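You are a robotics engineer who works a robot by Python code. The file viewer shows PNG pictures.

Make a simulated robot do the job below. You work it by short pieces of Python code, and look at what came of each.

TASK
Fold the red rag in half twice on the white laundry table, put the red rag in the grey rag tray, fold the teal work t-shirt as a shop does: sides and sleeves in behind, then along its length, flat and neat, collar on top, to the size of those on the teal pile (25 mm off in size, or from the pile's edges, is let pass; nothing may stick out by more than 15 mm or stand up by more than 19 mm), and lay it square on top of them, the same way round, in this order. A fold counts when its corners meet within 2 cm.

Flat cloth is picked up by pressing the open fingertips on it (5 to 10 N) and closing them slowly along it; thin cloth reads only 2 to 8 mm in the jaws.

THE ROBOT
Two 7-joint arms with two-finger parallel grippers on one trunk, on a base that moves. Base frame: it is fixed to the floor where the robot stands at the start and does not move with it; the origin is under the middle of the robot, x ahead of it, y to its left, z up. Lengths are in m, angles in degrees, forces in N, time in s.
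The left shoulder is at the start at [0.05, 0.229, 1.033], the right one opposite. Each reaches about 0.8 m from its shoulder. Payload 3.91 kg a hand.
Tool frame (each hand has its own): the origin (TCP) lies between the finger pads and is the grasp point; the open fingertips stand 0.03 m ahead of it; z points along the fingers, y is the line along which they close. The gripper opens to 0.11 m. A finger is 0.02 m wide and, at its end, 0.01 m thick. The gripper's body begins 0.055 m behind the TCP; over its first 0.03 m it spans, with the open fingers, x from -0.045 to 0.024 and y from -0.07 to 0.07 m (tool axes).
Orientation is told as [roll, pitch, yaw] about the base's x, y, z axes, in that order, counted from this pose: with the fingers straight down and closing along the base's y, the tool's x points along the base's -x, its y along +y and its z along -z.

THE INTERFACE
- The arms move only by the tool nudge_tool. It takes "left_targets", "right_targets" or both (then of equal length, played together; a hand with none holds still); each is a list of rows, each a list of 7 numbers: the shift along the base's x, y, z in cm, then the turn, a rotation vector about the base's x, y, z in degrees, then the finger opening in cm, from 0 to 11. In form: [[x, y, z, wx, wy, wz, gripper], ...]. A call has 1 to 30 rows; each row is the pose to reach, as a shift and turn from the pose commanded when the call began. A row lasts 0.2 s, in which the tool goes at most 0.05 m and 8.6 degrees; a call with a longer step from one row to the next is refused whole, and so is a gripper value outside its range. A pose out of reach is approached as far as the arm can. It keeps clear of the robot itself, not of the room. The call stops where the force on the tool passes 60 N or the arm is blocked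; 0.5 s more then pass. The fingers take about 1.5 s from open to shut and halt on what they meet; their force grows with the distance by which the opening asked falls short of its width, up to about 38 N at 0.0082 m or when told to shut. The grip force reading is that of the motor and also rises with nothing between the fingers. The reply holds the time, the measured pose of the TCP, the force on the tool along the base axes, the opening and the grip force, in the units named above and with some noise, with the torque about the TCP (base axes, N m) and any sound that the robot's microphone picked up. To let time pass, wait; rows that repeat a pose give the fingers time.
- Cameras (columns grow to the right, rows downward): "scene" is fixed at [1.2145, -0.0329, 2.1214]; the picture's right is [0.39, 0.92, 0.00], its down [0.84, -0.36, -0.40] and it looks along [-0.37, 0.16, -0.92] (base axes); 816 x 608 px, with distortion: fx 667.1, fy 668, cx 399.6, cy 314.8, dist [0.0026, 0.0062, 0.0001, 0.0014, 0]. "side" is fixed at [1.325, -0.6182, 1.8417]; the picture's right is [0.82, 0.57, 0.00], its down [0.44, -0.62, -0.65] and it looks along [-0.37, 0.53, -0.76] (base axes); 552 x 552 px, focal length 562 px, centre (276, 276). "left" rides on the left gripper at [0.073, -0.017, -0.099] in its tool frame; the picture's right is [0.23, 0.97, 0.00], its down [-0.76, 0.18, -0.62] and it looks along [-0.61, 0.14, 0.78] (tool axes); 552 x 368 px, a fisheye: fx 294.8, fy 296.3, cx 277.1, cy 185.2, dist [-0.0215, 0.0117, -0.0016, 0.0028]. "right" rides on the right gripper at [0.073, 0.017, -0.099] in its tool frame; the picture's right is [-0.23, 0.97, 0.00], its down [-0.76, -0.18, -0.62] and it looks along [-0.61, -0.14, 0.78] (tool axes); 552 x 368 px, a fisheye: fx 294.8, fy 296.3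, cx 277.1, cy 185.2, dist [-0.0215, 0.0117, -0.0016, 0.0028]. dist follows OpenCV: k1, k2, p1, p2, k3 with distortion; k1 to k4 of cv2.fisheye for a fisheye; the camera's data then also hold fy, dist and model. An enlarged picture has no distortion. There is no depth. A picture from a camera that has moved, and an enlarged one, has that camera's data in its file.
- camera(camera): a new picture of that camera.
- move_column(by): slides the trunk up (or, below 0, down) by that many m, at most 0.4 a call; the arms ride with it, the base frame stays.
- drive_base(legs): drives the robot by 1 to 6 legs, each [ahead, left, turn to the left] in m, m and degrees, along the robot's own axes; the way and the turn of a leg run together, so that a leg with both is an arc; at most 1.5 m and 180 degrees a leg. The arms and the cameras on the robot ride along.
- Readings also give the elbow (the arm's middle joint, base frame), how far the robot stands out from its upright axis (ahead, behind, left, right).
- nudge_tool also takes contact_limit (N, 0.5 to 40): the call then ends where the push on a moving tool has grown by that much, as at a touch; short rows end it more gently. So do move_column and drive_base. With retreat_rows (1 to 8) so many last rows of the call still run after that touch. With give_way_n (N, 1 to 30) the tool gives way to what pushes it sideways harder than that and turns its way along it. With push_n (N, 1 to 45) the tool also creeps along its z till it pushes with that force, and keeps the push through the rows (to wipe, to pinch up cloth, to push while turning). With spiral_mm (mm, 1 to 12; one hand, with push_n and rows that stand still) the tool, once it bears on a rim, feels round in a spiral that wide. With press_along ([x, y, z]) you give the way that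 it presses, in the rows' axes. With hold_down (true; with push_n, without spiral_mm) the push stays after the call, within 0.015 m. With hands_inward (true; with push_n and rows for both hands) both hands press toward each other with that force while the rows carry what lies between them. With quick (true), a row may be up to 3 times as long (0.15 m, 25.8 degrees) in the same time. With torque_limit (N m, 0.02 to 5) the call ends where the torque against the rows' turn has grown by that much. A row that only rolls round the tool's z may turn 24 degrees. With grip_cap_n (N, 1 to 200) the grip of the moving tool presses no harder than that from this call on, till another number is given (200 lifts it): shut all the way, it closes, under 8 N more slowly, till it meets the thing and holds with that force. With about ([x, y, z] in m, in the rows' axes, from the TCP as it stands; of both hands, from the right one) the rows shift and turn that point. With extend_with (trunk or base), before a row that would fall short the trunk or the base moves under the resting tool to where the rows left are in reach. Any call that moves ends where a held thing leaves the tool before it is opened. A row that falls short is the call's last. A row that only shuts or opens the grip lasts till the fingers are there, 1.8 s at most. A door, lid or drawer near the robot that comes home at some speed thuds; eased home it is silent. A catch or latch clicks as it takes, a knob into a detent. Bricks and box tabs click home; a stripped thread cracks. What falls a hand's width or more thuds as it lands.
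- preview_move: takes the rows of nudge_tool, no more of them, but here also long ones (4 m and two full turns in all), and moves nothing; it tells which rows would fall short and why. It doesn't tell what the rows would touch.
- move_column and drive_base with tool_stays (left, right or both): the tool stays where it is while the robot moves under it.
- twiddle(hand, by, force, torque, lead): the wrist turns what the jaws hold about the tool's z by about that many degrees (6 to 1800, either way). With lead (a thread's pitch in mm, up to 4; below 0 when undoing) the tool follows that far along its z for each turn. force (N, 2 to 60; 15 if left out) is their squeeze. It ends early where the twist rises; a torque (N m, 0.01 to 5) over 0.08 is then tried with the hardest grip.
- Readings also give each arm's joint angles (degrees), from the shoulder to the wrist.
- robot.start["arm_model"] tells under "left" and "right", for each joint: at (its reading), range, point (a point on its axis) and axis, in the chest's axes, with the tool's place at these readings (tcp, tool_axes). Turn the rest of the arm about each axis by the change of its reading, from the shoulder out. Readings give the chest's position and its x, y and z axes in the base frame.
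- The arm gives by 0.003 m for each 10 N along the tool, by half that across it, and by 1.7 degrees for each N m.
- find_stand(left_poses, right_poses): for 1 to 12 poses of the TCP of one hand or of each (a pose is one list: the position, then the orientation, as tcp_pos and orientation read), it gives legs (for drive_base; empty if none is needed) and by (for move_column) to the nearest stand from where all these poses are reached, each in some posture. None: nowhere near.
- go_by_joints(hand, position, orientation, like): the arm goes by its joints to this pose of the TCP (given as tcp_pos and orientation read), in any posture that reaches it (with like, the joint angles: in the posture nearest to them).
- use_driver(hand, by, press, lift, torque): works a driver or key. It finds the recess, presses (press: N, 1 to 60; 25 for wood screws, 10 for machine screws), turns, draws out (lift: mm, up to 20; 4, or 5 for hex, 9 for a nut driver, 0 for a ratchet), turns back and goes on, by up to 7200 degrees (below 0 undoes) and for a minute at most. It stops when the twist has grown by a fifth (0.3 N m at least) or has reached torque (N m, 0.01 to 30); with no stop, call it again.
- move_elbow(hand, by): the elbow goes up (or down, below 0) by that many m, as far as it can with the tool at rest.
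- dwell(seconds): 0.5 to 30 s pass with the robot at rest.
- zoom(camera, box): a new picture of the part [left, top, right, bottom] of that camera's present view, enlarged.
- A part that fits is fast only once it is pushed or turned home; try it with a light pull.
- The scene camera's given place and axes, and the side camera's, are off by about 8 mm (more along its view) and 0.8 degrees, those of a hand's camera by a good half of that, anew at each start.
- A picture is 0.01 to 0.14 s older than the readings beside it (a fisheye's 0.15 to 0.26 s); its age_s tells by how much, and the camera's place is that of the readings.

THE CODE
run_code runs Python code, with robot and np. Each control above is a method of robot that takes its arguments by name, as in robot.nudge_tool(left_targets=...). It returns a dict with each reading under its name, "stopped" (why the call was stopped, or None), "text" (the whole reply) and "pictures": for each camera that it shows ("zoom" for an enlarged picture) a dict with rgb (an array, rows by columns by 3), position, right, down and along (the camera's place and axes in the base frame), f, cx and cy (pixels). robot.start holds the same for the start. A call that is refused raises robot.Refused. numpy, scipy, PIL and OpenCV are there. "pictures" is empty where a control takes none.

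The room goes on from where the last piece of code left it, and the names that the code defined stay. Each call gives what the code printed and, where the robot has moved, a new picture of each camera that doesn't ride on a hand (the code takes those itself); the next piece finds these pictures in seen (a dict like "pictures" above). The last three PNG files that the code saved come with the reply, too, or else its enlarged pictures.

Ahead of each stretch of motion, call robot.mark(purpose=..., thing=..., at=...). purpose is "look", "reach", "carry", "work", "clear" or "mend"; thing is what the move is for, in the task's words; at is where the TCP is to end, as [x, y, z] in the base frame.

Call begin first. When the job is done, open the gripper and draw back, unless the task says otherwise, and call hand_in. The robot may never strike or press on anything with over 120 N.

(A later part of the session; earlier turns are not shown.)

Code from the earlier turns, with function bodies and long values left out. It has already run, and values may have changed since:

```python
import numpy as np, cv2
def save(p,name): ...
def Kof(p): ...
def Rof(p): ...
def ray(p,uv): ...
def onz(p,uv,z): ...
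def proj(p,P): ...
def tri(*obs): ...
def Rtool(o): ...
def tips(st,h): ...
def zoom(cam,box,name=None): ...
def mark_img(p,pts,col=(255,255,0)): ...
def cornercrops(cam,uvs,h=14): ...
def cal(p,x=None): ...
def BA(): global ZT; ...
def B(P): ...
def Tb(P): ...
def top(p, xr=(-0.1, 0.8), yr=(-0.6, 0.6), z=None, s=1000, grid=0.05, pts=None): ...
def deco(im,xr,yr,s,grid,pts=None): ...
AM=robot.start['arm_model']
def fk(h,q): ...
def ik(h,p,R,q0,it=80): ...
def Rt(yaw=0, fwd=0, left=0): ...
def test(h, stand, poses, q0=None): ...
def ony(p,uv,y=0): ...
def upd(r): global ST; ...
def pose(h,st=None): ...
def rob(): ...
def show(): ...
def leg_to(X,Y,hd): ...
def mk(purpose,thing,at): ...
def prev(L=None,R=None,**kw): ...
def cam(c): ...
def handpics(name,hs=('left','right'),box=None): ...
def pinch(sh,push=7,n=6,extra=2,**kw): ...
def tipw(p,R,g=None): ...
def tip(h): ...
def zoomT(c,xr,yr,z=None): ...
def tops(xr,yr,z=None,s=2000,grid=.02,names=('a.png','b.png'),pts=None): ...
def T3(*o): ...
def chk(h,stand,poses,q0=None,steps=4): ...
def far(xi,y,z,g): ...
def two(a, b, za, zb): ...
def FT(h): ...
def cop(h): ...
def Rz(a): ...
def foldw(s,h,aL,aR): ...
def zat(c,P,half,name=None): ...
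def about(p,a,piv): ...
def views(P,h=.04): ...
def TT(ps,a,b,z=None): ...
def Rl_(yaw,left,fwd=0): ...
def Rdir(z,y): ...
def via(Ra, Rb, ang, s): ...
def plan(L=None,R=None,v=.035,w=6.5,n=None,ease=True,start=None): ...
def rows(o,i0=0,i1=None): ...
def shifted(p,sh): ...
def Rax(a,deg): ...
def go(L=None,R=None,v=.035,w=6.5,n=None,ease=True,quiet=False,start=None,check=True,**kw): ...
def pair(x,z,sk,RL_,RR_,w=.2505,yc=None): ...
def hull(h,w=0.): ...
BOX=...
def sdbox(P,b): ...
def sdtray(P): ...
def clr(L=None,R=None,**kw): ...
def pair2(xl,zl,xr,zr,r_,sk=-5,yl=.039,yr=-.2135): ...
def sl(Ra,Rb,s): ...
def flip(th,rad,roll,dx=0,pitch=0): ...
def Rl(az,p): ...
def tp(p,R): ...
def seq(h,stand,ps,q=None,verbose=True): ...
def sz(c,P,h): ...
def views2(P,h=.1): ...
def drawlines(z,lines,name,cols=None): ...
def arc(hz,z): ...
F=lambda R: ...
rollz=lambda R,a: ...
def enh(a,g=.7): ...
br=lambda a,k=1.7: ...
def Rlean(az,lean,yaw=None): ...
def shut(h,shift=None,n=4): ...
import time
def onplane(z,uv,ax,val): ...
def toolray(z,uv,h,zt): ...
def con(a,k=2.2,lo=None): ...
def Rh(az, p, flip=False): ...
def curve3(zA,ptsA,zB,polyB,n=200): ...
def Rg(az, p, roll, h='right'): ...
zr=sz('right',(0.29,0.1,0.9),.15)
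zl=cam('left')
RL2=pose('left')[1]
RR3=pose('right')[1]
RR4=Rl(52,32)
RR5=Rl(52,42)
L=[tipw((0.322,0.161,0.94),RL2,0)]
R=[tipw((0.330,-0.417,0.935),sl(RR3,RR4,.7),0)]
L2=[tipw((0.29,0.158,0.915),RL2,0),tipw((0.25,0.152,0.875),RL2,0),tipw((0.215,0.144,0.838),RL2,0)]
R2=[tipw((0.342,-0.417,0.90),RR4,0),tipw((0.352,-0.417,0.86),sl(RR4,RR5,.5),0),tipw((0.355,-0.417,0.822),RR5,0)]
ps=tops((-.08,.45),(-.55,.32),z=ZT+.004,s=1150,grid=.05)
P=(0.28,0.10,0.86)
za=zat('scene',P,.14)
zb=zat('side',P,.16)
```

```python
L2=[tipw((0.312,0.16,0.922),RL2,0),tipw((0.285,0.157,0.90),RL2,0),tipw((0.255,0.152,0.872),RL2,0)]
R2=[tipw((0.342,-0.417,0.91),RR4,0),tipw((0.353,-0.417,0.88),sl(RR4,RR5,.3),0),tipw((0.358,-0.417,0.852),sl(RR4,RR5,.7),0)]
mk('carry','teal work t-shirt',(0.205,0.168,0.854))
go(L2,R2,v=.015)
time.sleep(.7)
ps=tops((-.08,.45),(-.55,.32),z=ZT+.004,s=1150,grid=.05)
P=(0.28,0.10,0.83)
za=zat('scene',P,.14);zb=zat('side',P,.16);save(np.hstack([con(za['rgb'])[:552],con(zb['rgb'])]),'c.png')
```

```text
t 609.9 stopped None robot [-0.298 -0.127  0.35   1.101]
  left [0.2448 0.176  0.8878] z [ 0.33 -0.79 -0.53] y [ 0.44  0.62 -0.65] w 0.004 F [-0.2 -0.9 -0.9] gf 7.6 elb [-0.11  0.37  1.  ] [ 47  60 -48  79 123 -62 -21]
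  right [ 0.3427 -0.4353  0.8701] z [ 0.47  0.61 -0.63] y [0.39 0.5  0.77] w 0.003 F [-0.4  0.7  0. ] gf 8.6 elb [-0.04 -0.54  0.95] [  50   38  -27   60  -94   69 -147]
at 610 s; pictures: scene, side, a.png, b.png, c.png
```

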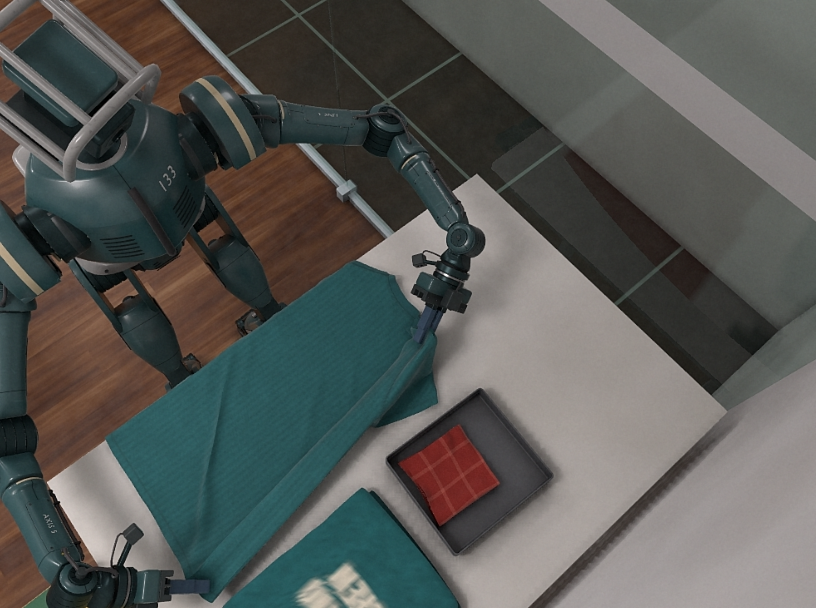

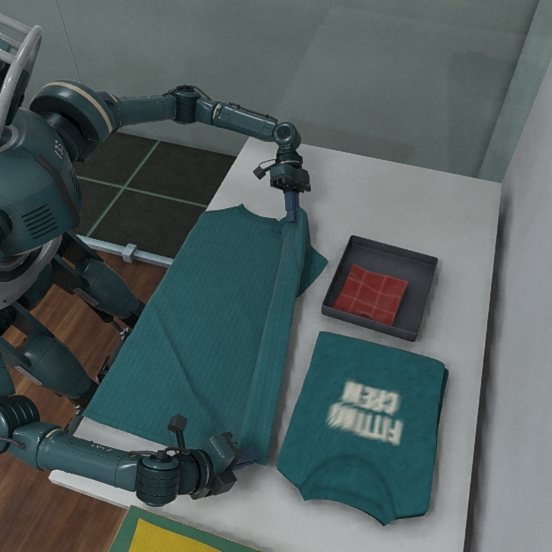

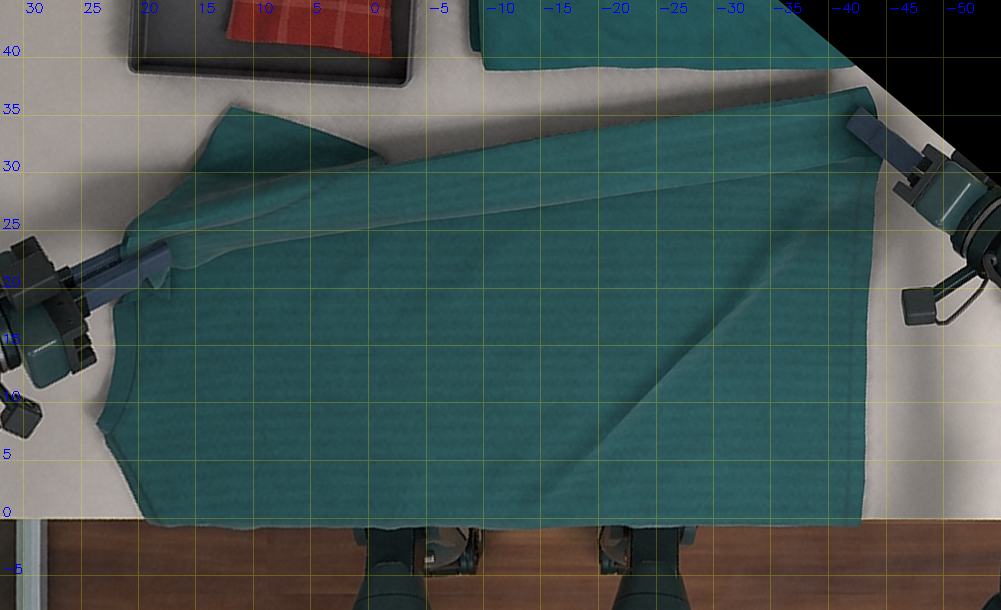

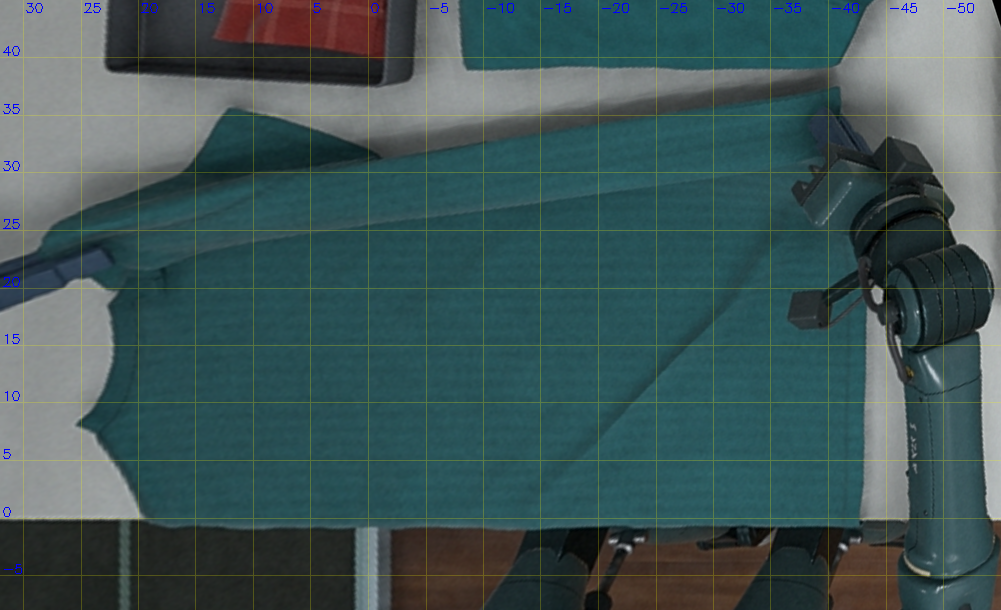

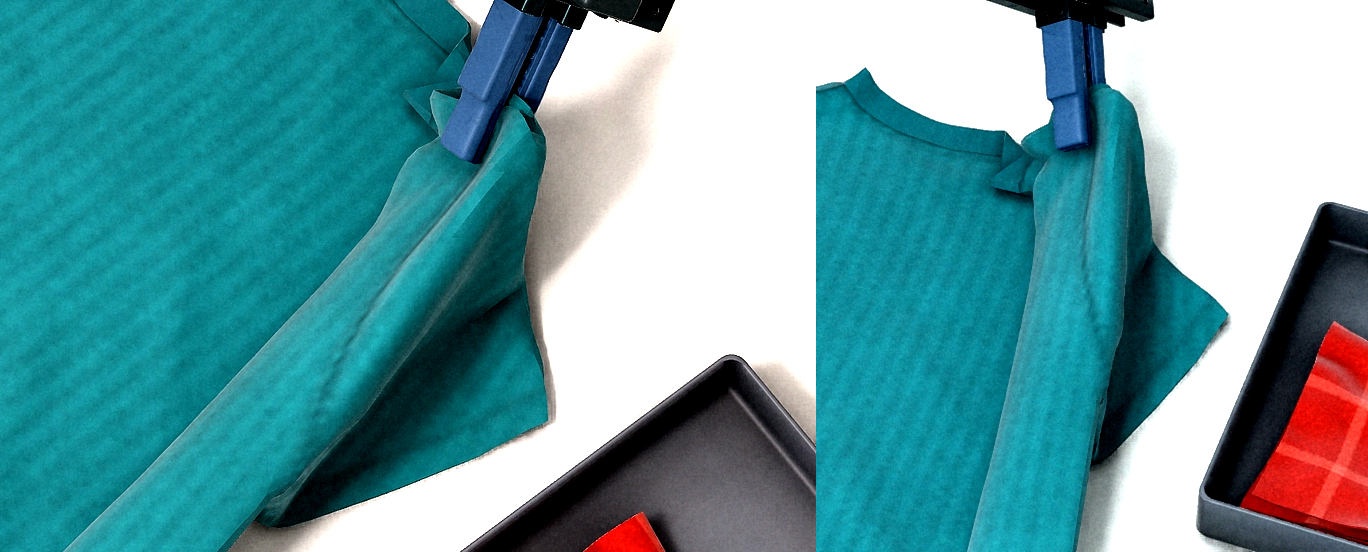

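```python
RR6=Rl(48,46)
L2=[tipw((0.238,0.15,0.838),RL2,0)]
R2=[tipw((0.358,-0.417,0.820),RR6,0)]
clr(L2,R2)
go(L2,R2,v=.012,quiet=True)
mk('clear','teal work t-shirt',(0.21,0.22,0.90))
zl=RL2[:,2];zr=RR6[:,2]
L3=[tipw((0.238,0.15,0.839),RL2,.012),tipw(np.array((0.238,0.15,0.839))-zl*.02,RL2,.02),tipw(np.array((0.238,0.15,0.845))-zl*.065,RL2,.022)]
R3=[tipw((0.358,-0.417,0.821),RR6,.012),tipw(np.array((0.358,-0.417,0.820))-zr*.02+[0,0,-.006],RR6,.02),tipw(np.array((0.358,-0.417,0.821))-zr*.065+[0,0,-.006],RR6,.022)]
clr(L3,R3)
go(L3[:1],R3[:1],n=3,quiet=True)
go(L3[1:],R3[1:],v=.012)
time.sleep(.5)
ps=tops((-.08,.45),(-.55,.32),z=ZT+.004,s=1150,grid=.05)
P=(0.26,0.13,0.82)
za=zat('scene',P,.12);zb=zat('side',P,.13);save(np.hstack([con(za['rgb'])[:552],con(zb['rgb'])]),'c.png')
```

```text
clear {'left': {'body-table': 0.026, 'fing-table': 0.028}, 'right': {'body-table': 0.035, 'body-cart': 0.024, 'fing-table': 0.015, 'fing-pile': 0.029}}
clear {'left': {'body-table': 0.026, 'fing-table': 0.026}, 'right': {'body-table': 0.034, 'body-cart': 0.02, 'fing-table': 0.013, 'fing-pile': 0.027}}
t 615.0 stopped None robot [-0.298 -0.127  0.35   1.101]
  left [0.2081 0.2247 0.8945] z [ 0.31 -0.79 -0.53] y [ 0.44  0.61 -0.66] w 0.0218 F [-0.1  0.  -0.7] gf 0.0 elb [-0.15  0.39  1.01] [ 41  68 -43  81 129 -66 -26]
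  right [ 0.3138 -0.4665  0.883 ] z [ 0.46  0.52 -0.72] y [0.48 0.53 0.7 ] w 0.0218 F [-0.1 -0.5  0.1] gf 0.0 elb [-0.07 -0.57  0.96] [  48   46  -29   70  -96   71 -136]
at 615 s; pictures: scene, side, a.png, b.png, c.png
```

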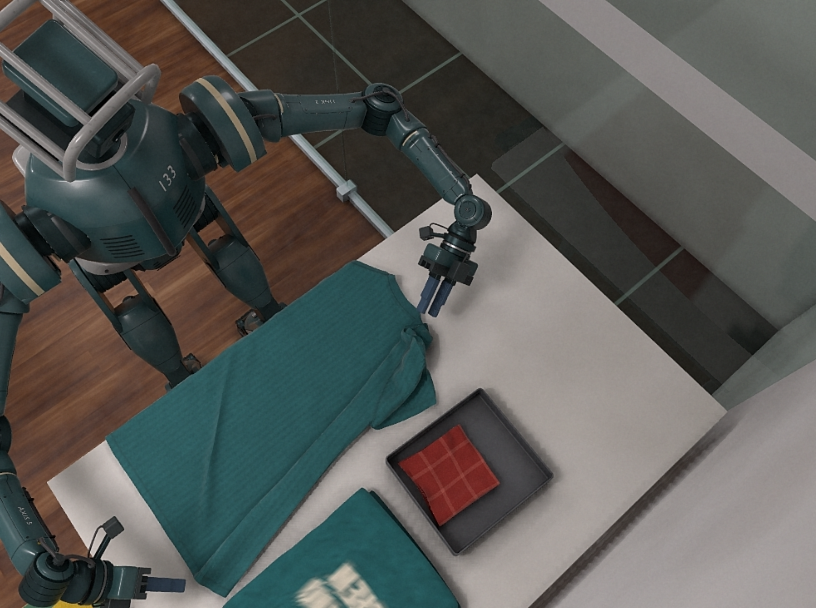

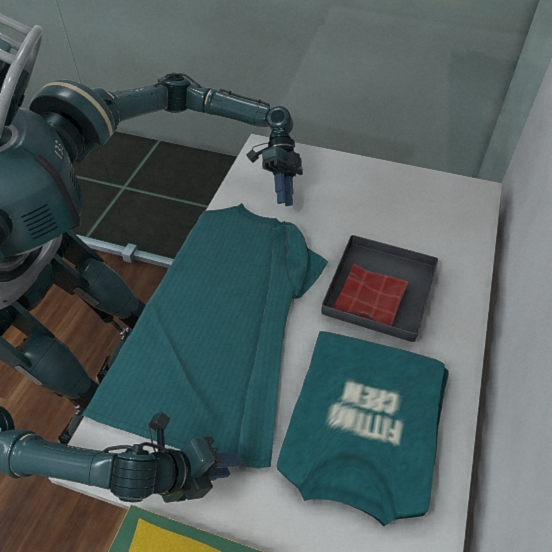

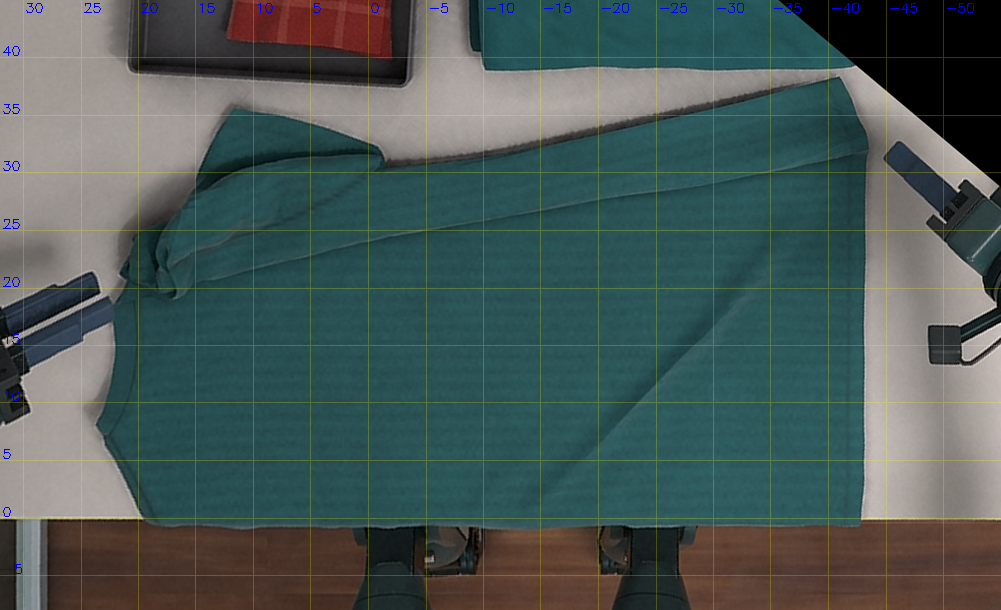

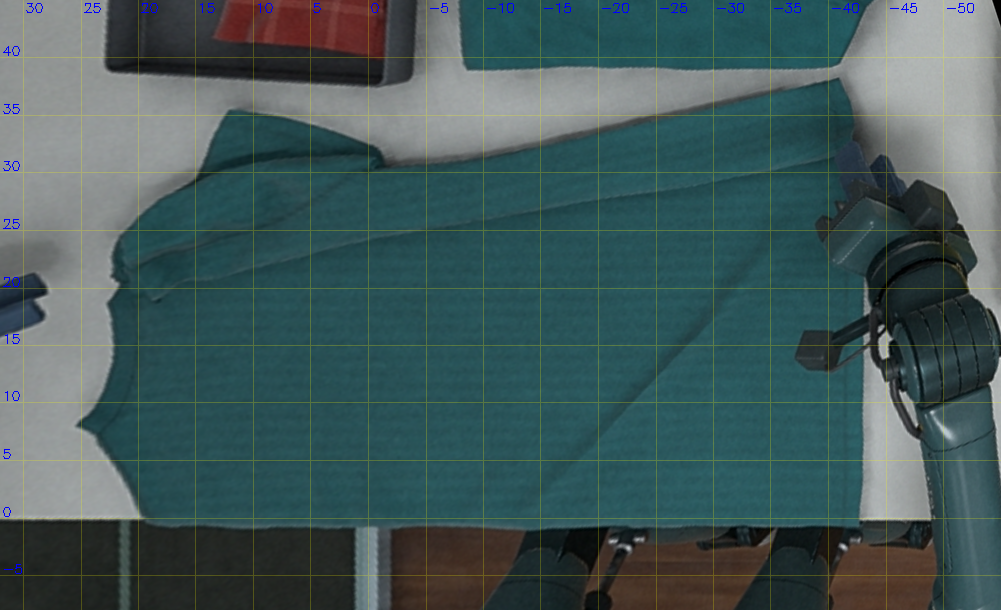

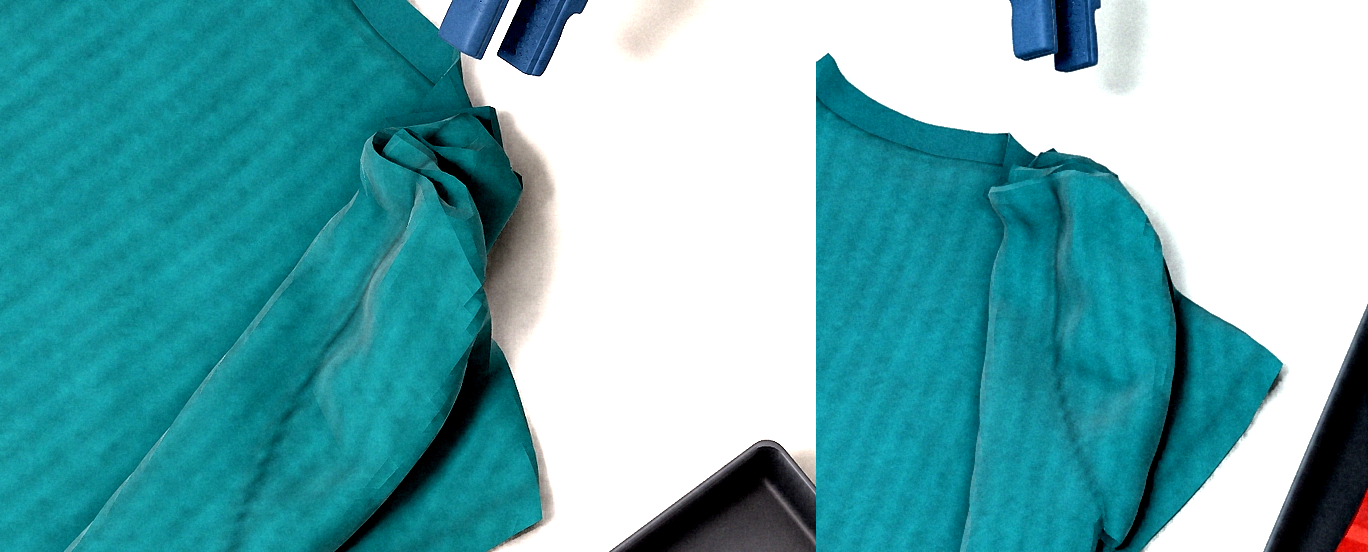

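```python
mk('reach','teal work t-shirt',(0.335,0.095,0.85))
upd(robot.drive_base(legs=[leg_to(-0.225,-0.127,0)]));show()
RLp=Rt(-12);RRp=Rt(10)
pl=tip('left');pr=tip('right')
L=[tipw((0.32,0.15,0.885),sl(pose('left')[1],RLp,.6),.03),tipw((0.336,0.095,0.835),RLp,.032)]
R=[tipw((0.375,-0.42,0.868),sl(pose('right')[1],RRp,.6),.03),tipw((0.362,-0.385,0.84),RRp,.032)]
prev(L,R);clr(L,R)
go(L,R)
ps=tops((.24,.42),(-.02,.22),z=ZT+.004,s=3000,grid=.02,names=(None,None)) if 0 else None
z=views2((0.335,0.095,0.805),.06)
```

```text
t 616.3 stopped None robot [-0.227 -0.125 -0.15   1.101]
  left [0.2815 0.2218 0.8943] z [ 0.31 -0.79 -0.53] y [ 0.45  0.61 -0.65] w 0.0218 F [-0.1  0.  -0.7] gf 0.0 elb [-0.08  0.39  1.01] [ 41  68 -42  81 129 -65 -26]
  right [ 0.3829 -0.4701  0.8828] z [ 0.47  0.52 -0.72] y [0.49 0.53 0.7 ] w 0.0218 F [-0.1 -0.5 -0.1] gf 0.1 elb [-0.   -0.57  0.96] [  48   46  -29   70  -96   71 -136]
12 rows; every row is in reach
clear {'left': {'fing-table': 0.037}, 'right': {'body-cart': 0.028, 'fing-pile': 0.02}}
t 619.1 stopped None robot [-0.226 -0.125 -0.15   1.101]
  left [0.336  0.0949 0.8656] z [ 0.    0.01 -1.  ] y [0.21 0.98 0.01] w 0.031 F [-0.2  0.1 -0.6] gf 0.0 elb [0.09 0.26 1.03] [ 74  34 -71  74  74 -96  25]
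  right [ 0.3626 -0.3849  0.8708] z [ 0. -0. -1.] y [-0.17  0.98 -0.  ] w 0.0307 F [ 0.2 -0.5  0. ] gf 0.1 elb [ 0.09 -0.5   1.02] [  70   30  -58   63 -115  100 -164]
at 619 s; pictures: scene, side, a.png, b.png, c.png
```

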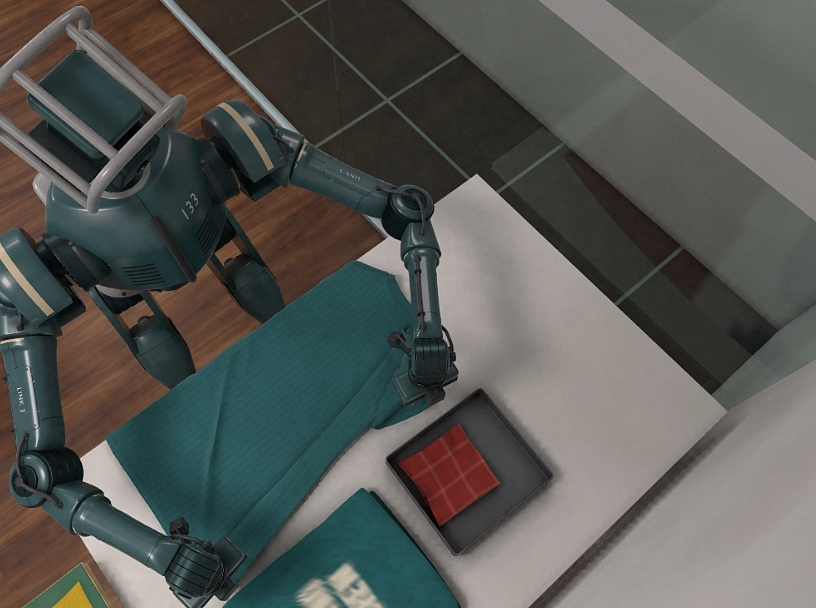

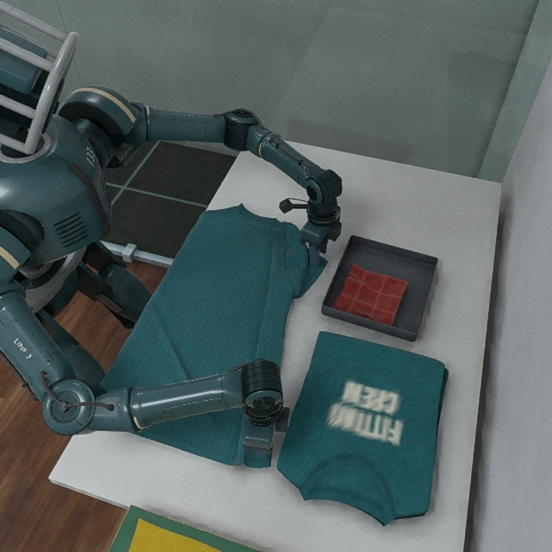

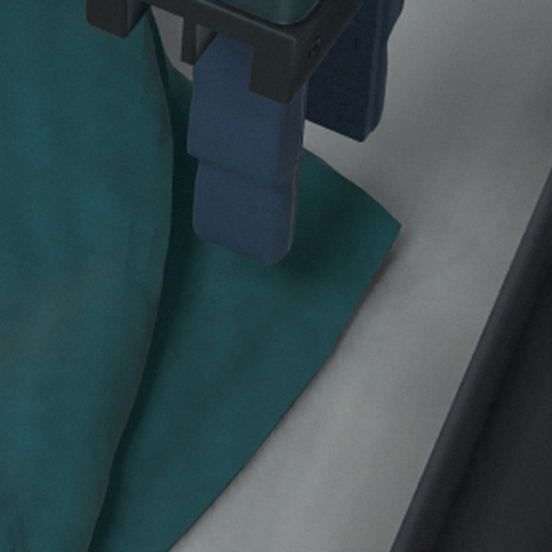

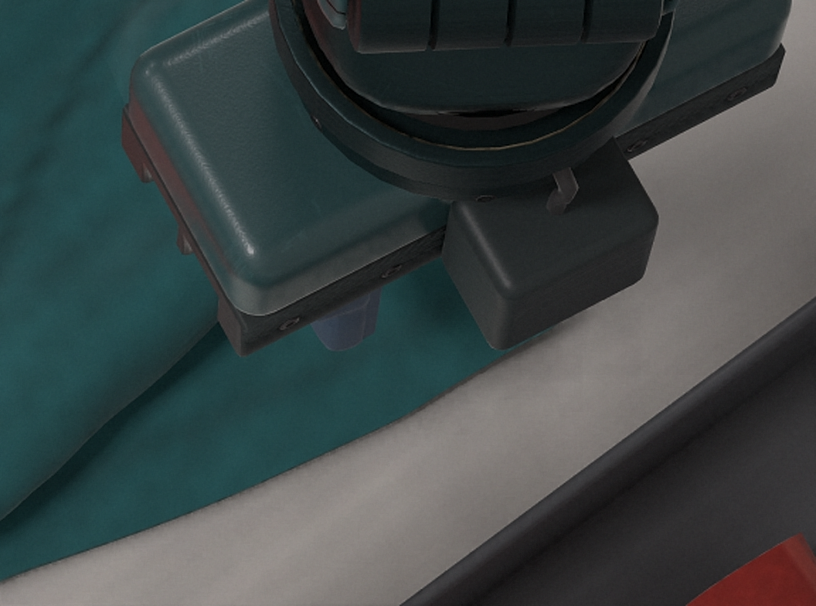

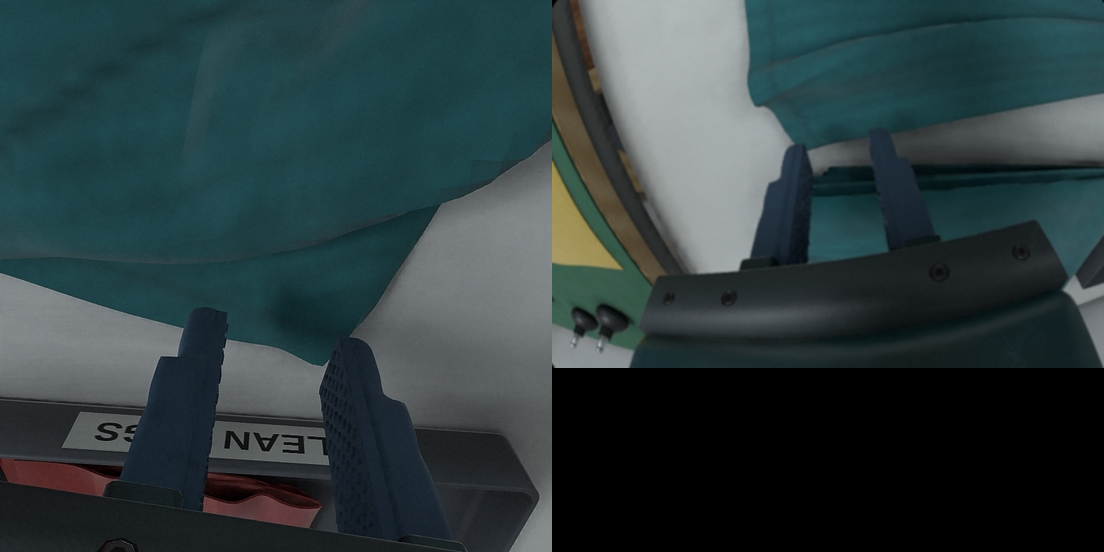

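```python
def foot(c,R,w):
    out=[]
    for sg in(1,-1):
        out.append([np.array(c)+R[:,0]*a+R[:,1]*sg*(w/2+b) for a,b in((-.01,0),(.01,0),(.01,.01),(-.01,.01),(-.01,0))])
    return out
def topf(c,xr,yr,z,s,polys,grid=.02,k=1.5):
    P=((xr[0]+xr[1])/2,(yr[0]+yr[1])/2,z)
    p=zoomT(c,xr,yr,z) if c in('scene','side') else sz(c,P,.6*max(xr[1]-xr[0],yr[1]-yr[0]))
    im=br(top(p,xr,yr,z,s,grid),k).copy()
    for pl_ in polys:
        cv2.polylines(im,[np.array([[(yr[1]-q[1])*s,(xr[1]-q[0])*s] for q in pl_]).round().astype(np.int32)],False,(255,60,60),1)
    return im
a=topf('left',(.27,.39),(.02,.17),ZT+.004,4000,foot((.336,.095,0),RLp,.031))
b=topf('right',(.29,.41),(-.45,-.30),ZT+.004,4000,foot((.362,-.385,0),RRp,.031))
save(np.hstack([a,b]),'a.png')
st=tuple(rob())
print('right');seq('right',st,[((.365,-.385,.802),RRp),((.35,-.385,.87),Rt(5,15)),((.29,-.39,.885),Rt(0,35)),((.22,-.39,.82),Rt(0,45))])
print('left');seq('left',st,[((.336,.095,.802),RLp),((.36,.06,1.0),Rt(-12,30)),((.25,.05,1.0),Rt(-12,45)),((.09,.04,.83),Rt(-12,45))]);
```

```text
right
   [ 0.365 -0.385  0.802] err 0.0001 marg 6 [  68.   29.  -61.   60. -115.   95. -166.] elb [ 0.08 -0.49  1.01]
   [ 0.35  -0.385  0.87 ] err 0.0 marg 12 [  55.   34.  -38.   87. -132.  103. -156.] elb [ 0.05 -0.52  0.96]
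   [ 0.29  -0.39   0.885] err 0.0 marg 19 [  32.   41.  -23.  119. -144.   96. -145.] elb [-0.03 -0.55  0.91]
   [ 0.22 -0.39  0.82] err 0.0003 marg 4 [  11.   60.  -31.  134. -160.   71. -124.] elb [-0.13 -0.62  0.94]
left
   [0.336 0.095 0.802] err 0.0001 marg 23 [ 70.  33. -71.  72.  72. -92.  24.] elb [0.08 0.26 1.02]
   [0.36 0.06 1.  ] err 0.0 marg 22 [ 84.  38. -65.  96.  63. -93.  39.] elb [0.08 0.28 1.08]
   [0.25 0.05 1.  ] err 0.0 marg 11 [ 79.  51. -66. 133.  51. -96.  61.] elb [0.03 0.33 1.07]
   [0.09 0.04 0.83] err 0.0651 marg 3 [  71.   36. -116.  141.   12. -108.  102.] elb [0.07 0.27 1.01]
at 619 s; pictures: a.png
```

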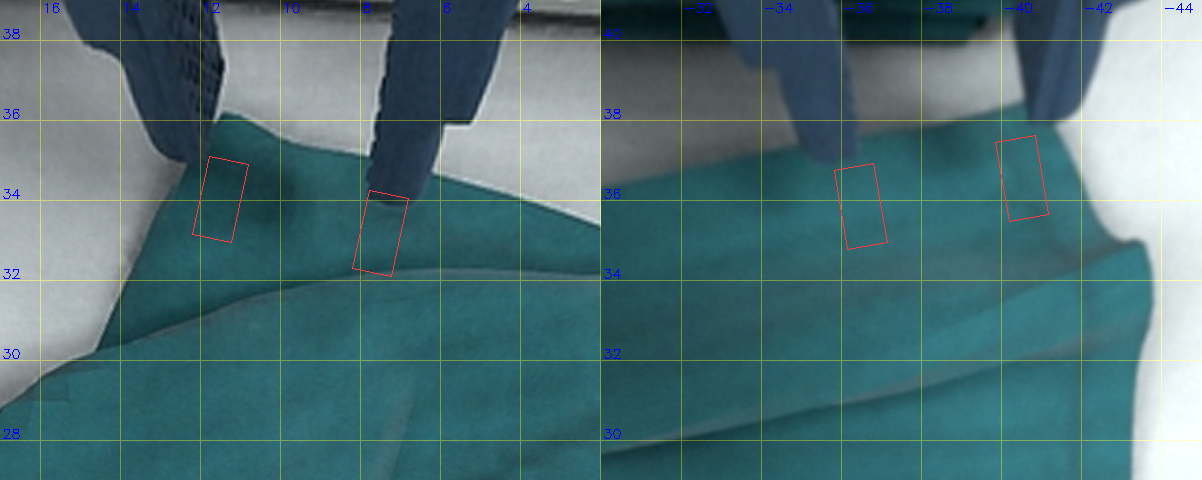

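```python
go(L=[tipw((0.340,0.095,0.806),RLp,.032)],v=.012,quiet=True)
pinch({'left':(0,0,0)},push=7)
z=views2((0.335,0.095,0.81),.05)
```

```text
t 627.8 stopped None robot [-0.226 -0.125 -0.15   1.1  ]
  left [0.3406 0.0949 0.8307] z [ 0.   -0.01 -1.  ] y [ 0.21  0.98 -0.01] w 0.0033 F [-0.1 -0.2  6.7] gf 37.8 elb [0.09 0.25 1.02] [ 72  33 -73  71  74 -91  24]
  right [ 0.3621 -0.3853  0.8708] z [ 0. -0. -1.] y [-0.17  0.99 -0.  ] w 0.0307 F [-0.  -0.4  0. ] gf 0.0 elb [ 0.09 -0.5   1.02] [  70   30  -58   63 -115  100 -164]
at 628 s; pictures: scene, side, a.png, b.png, c.png
```

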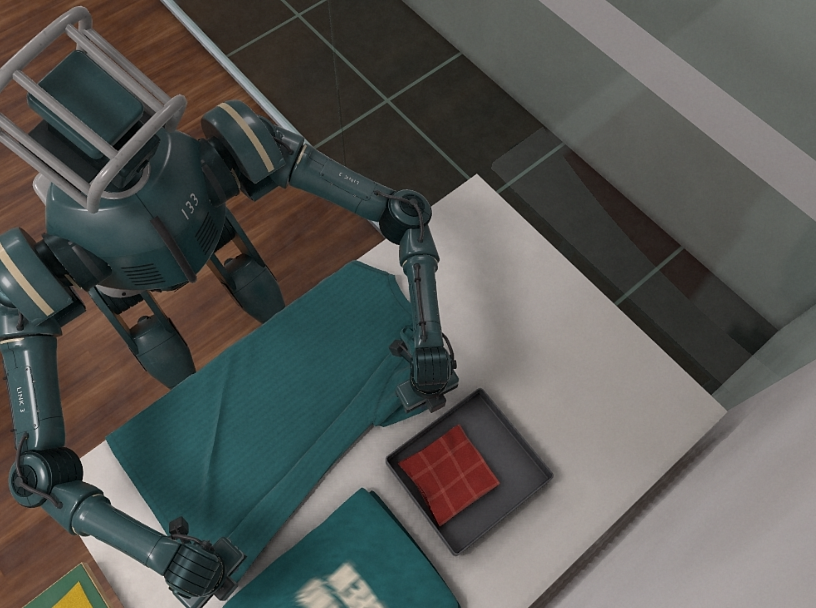

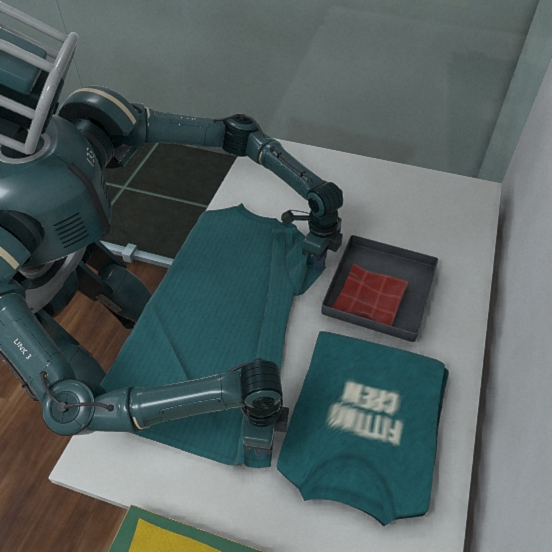

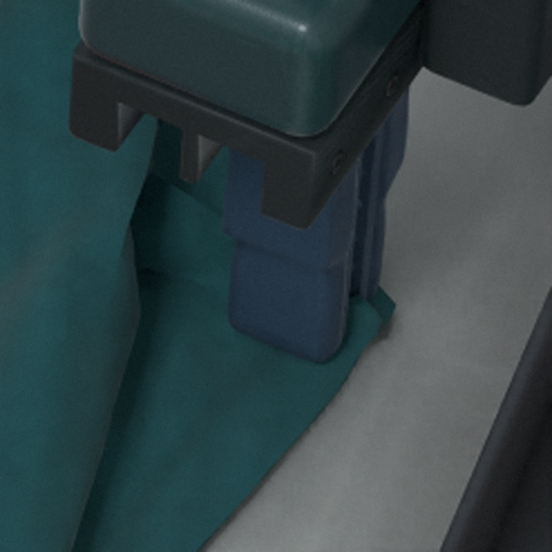

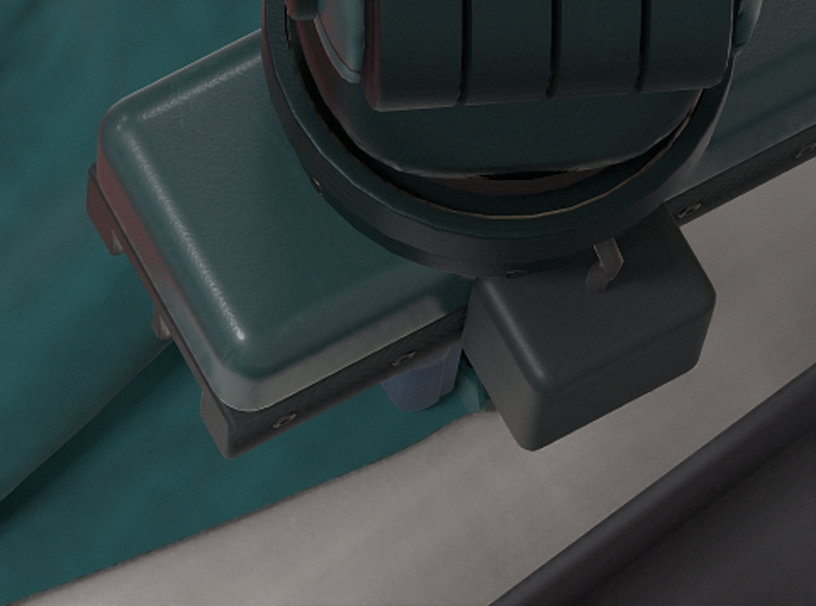

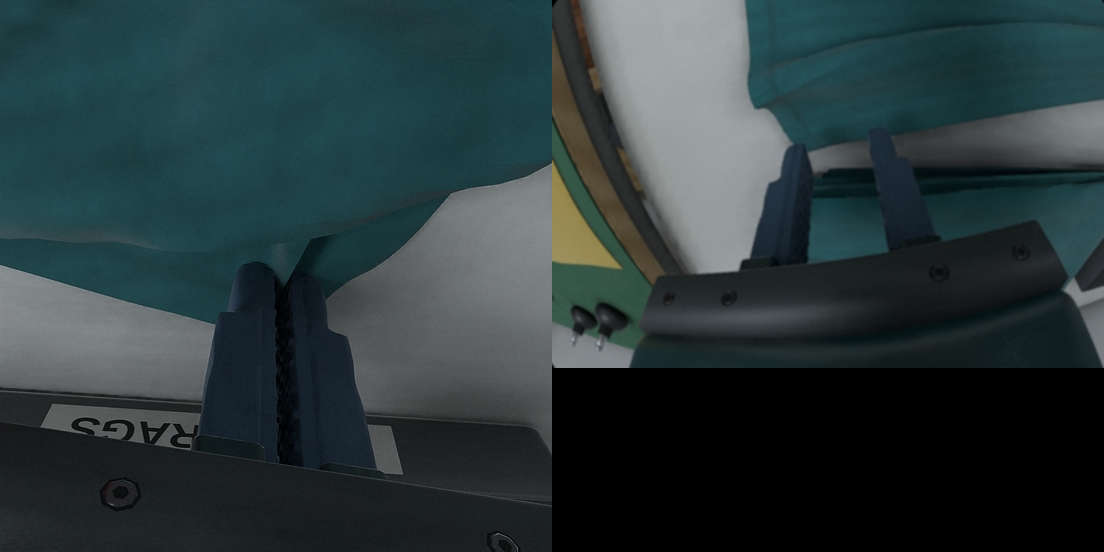

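```python
mk('work','teal work t-shirt',(0.37,0.06,1.0))
L=[tipw((0.345,0.09,0.86),RLp,0),tipw((0.365,0.07,0.93),Rt(-12,10),0),tipw((0.385,0.06,0.965),Rt(-12,18),0)]
go(L,v=.018)
time.sleep(.7)
ps=tops((-.08,.45),(-.55,.32),z=ZT+.004,s=1150,grid=.05)
P=(0.28,0.13,0.86)
za=zat('scene',P,.14);zb=zat('side',P,.15);save(np.hstack([con(za['rgb'])[:552],con(zb['rgb'])]),'c.png')
```

```text
t 630.8 stopped None robot [-0.226 -0.125 -0.15   1.1  ]
  left [0.375  0.0597 0.9894] z [ 0.31  0.   -0.95] y [0.2  0.98 0.07] w 0.003 F [-0.3 -0.1 -0.6] gf 38.1 elb [0.1  0.25 1.08] [ 85  32 -69  79  69 -94  31]
  right [ 0.3624 -0.3851  0.8704] z [-0. -0. -1.] y [-0.17  0.99 -0.  ] w 0.0307 F [ 0.1 -0.4  0.1] gf 0.0 elb [ 0.09 -0.5   1.02] [  70   30  -58   63 -115  100 -164]
at 632 s; pictures: scene, side, a.png, b.png, c.png
```

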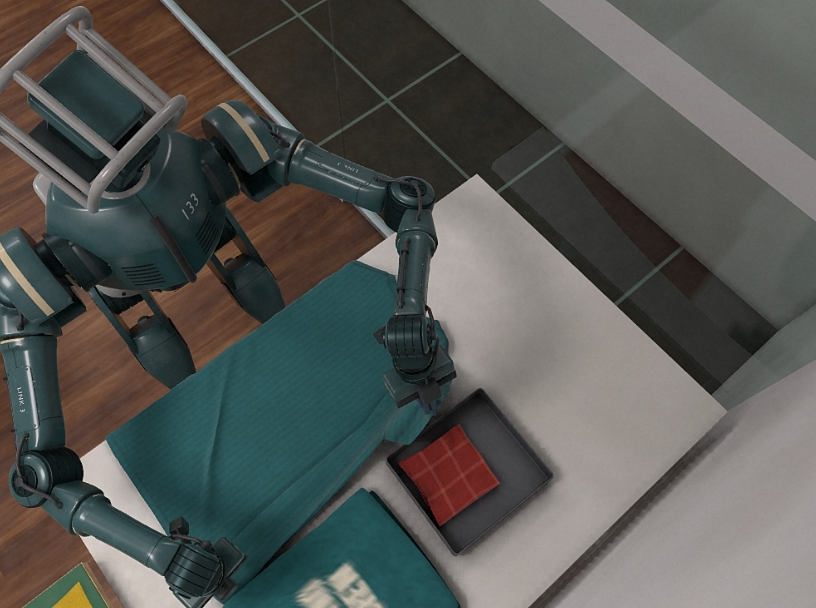

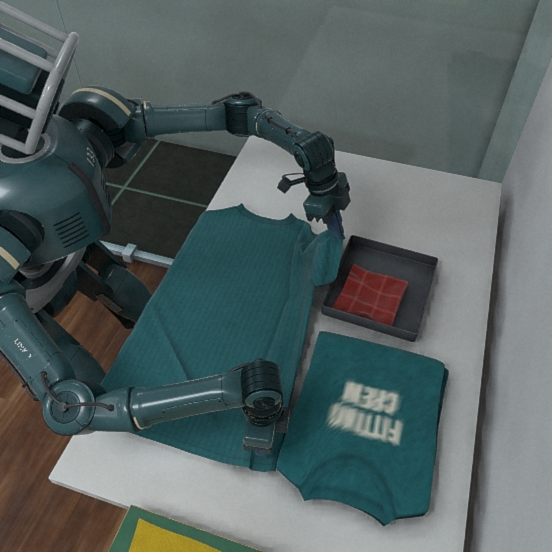

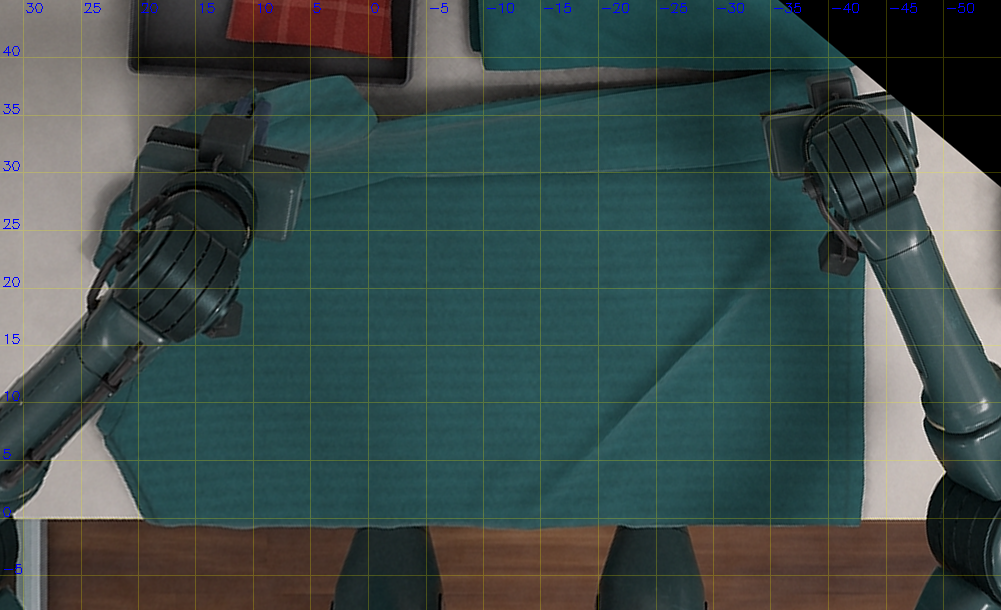

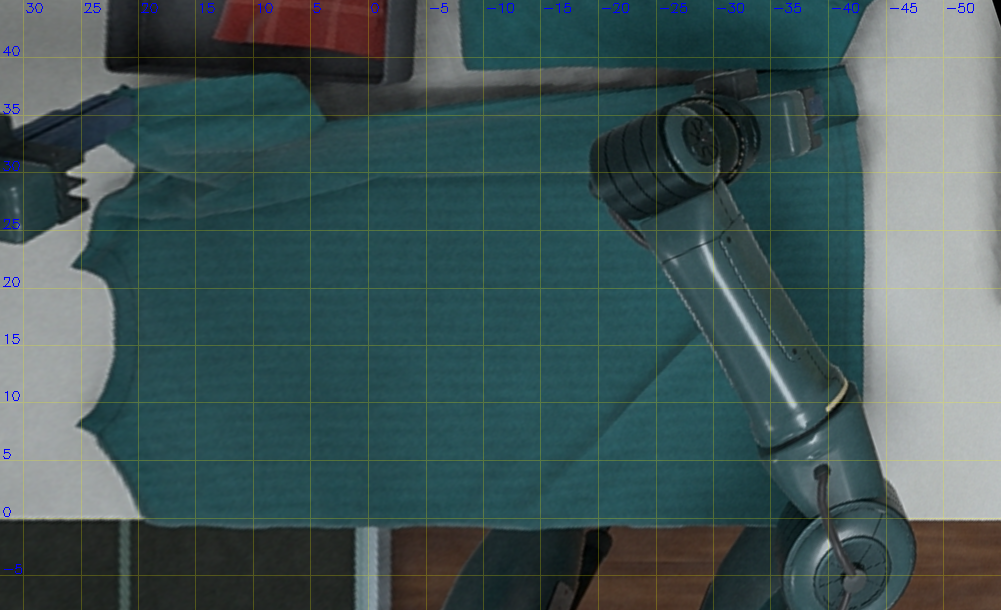

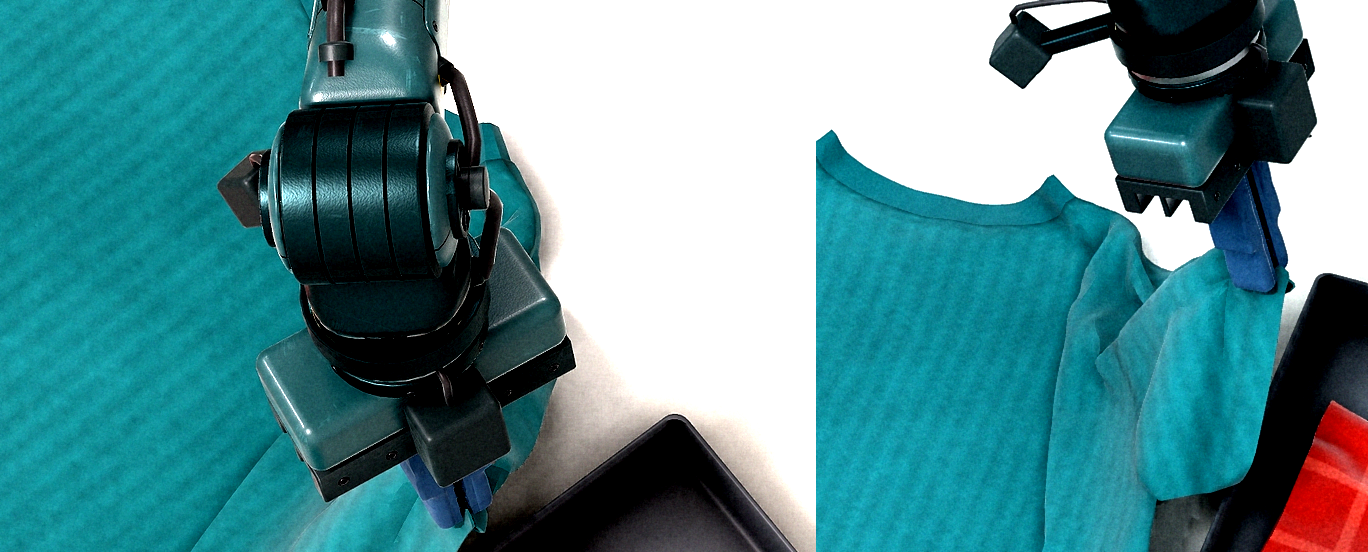

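```python
b=topf('right',(.29,.42),(-.46,-.29),ZT+.006,4000,foot((.372,-.388,0),Rt(6),.031))
save(b,'a.png')
z=sz('side',(0.36,-0.39,0.81),.07);save(br(z['rgb']),'b.png')
save(np.vstack([br(cam('left')['rgb'],1.4),br(cam('right')['rgb'],1.4)]),'c.png')
print(BOX)
```

```text
{'table': ((0, 0.745), (-0.556, 0.56), (0.0, np.float64(0.7980097838946587))), 'pile': ((0.399, 0.675), (-0.46, -0.1), (0.79, 0.832)), 'wall': ((0.775, 2), (-2, 2), (0, 2.5)), 'glass': ((-2, 2), (0.58, 2), (0, 2.5)), 'cart': ((0.18, 0.9), (-1.3, -0.567), (0, 0.845))}
at 632 s; pictures: a.png, b.png, c.png
```

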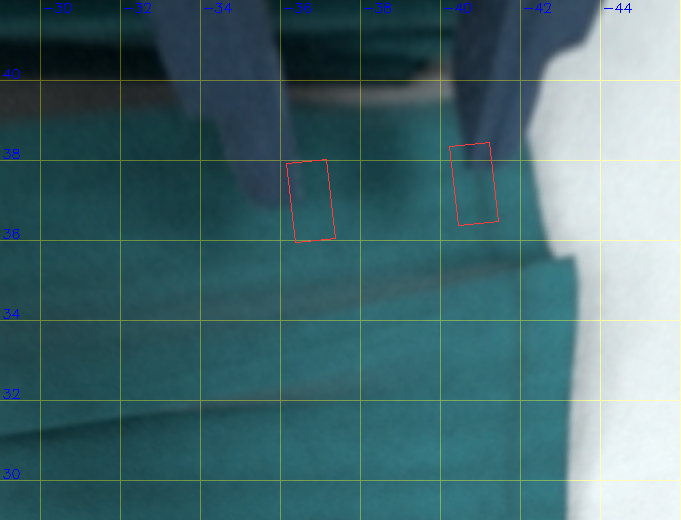

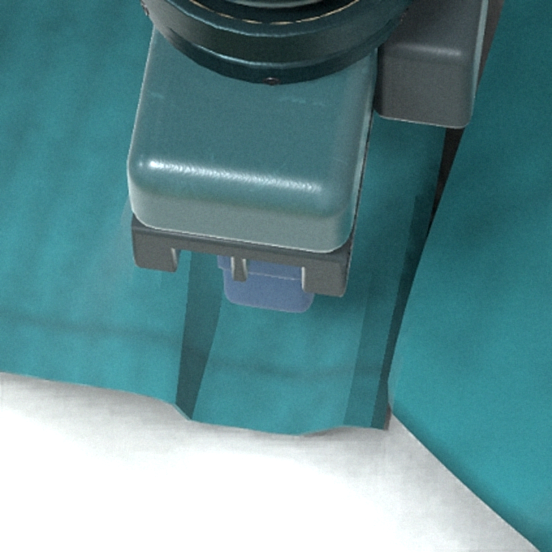

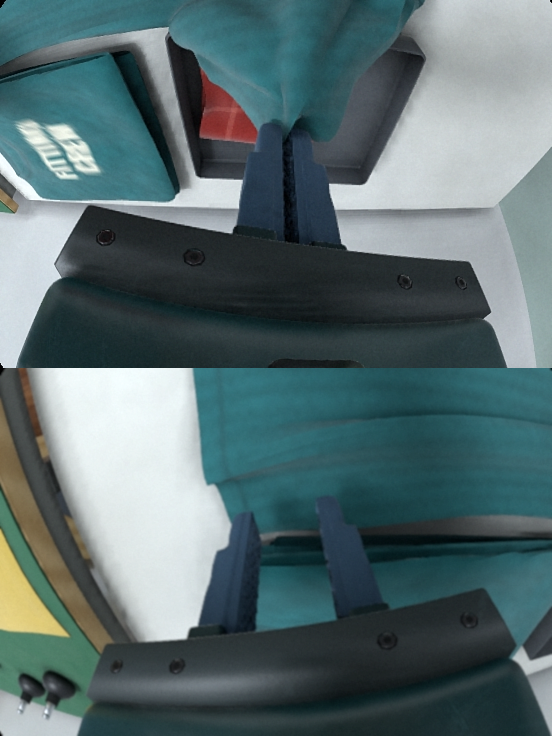

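```python
mk('reach','teal work t-shirt',(0.379,-0.391,0.831))
RRp=Rt(3)
go(R=[tipw((0.376,-0.39,0.83),RRp,.032),tipw((0.379,-0.391,0.806),RRp,.032)],v=.012,quiet=True)
pinch({'right':(0,0,0)},push=7)
z=views2((0.375,-0.39,0.81),.06)
```

```text
t 636.1 stopped None robot [-0.226 -0.125 -0.15   1.1  ]
  left [0.3745 0.0602 0.9892] z [ 0.31  0.   -0.95] y [0.2  0.98 0.07] w 0.003 F [ 0.   0.1 -0.7] gf 37.9 elb [0.1  0.25 1.08] [ 85  32 -69  79  69 -94  31]
  right [ 0.3793 -0.3905  0.8321] z [ 0.01 -0.   -1.  ] y [-0.05  1.   -0.  ] w 0.0017 F [ 0.  -1.7  6.7] gf 38.1 elb [ 0.09 -0.48  1.01] [  69   27  -60   54 -117   94 -162]
at 636 s; pictures: scene, side, a.png, b.png, c.png
```

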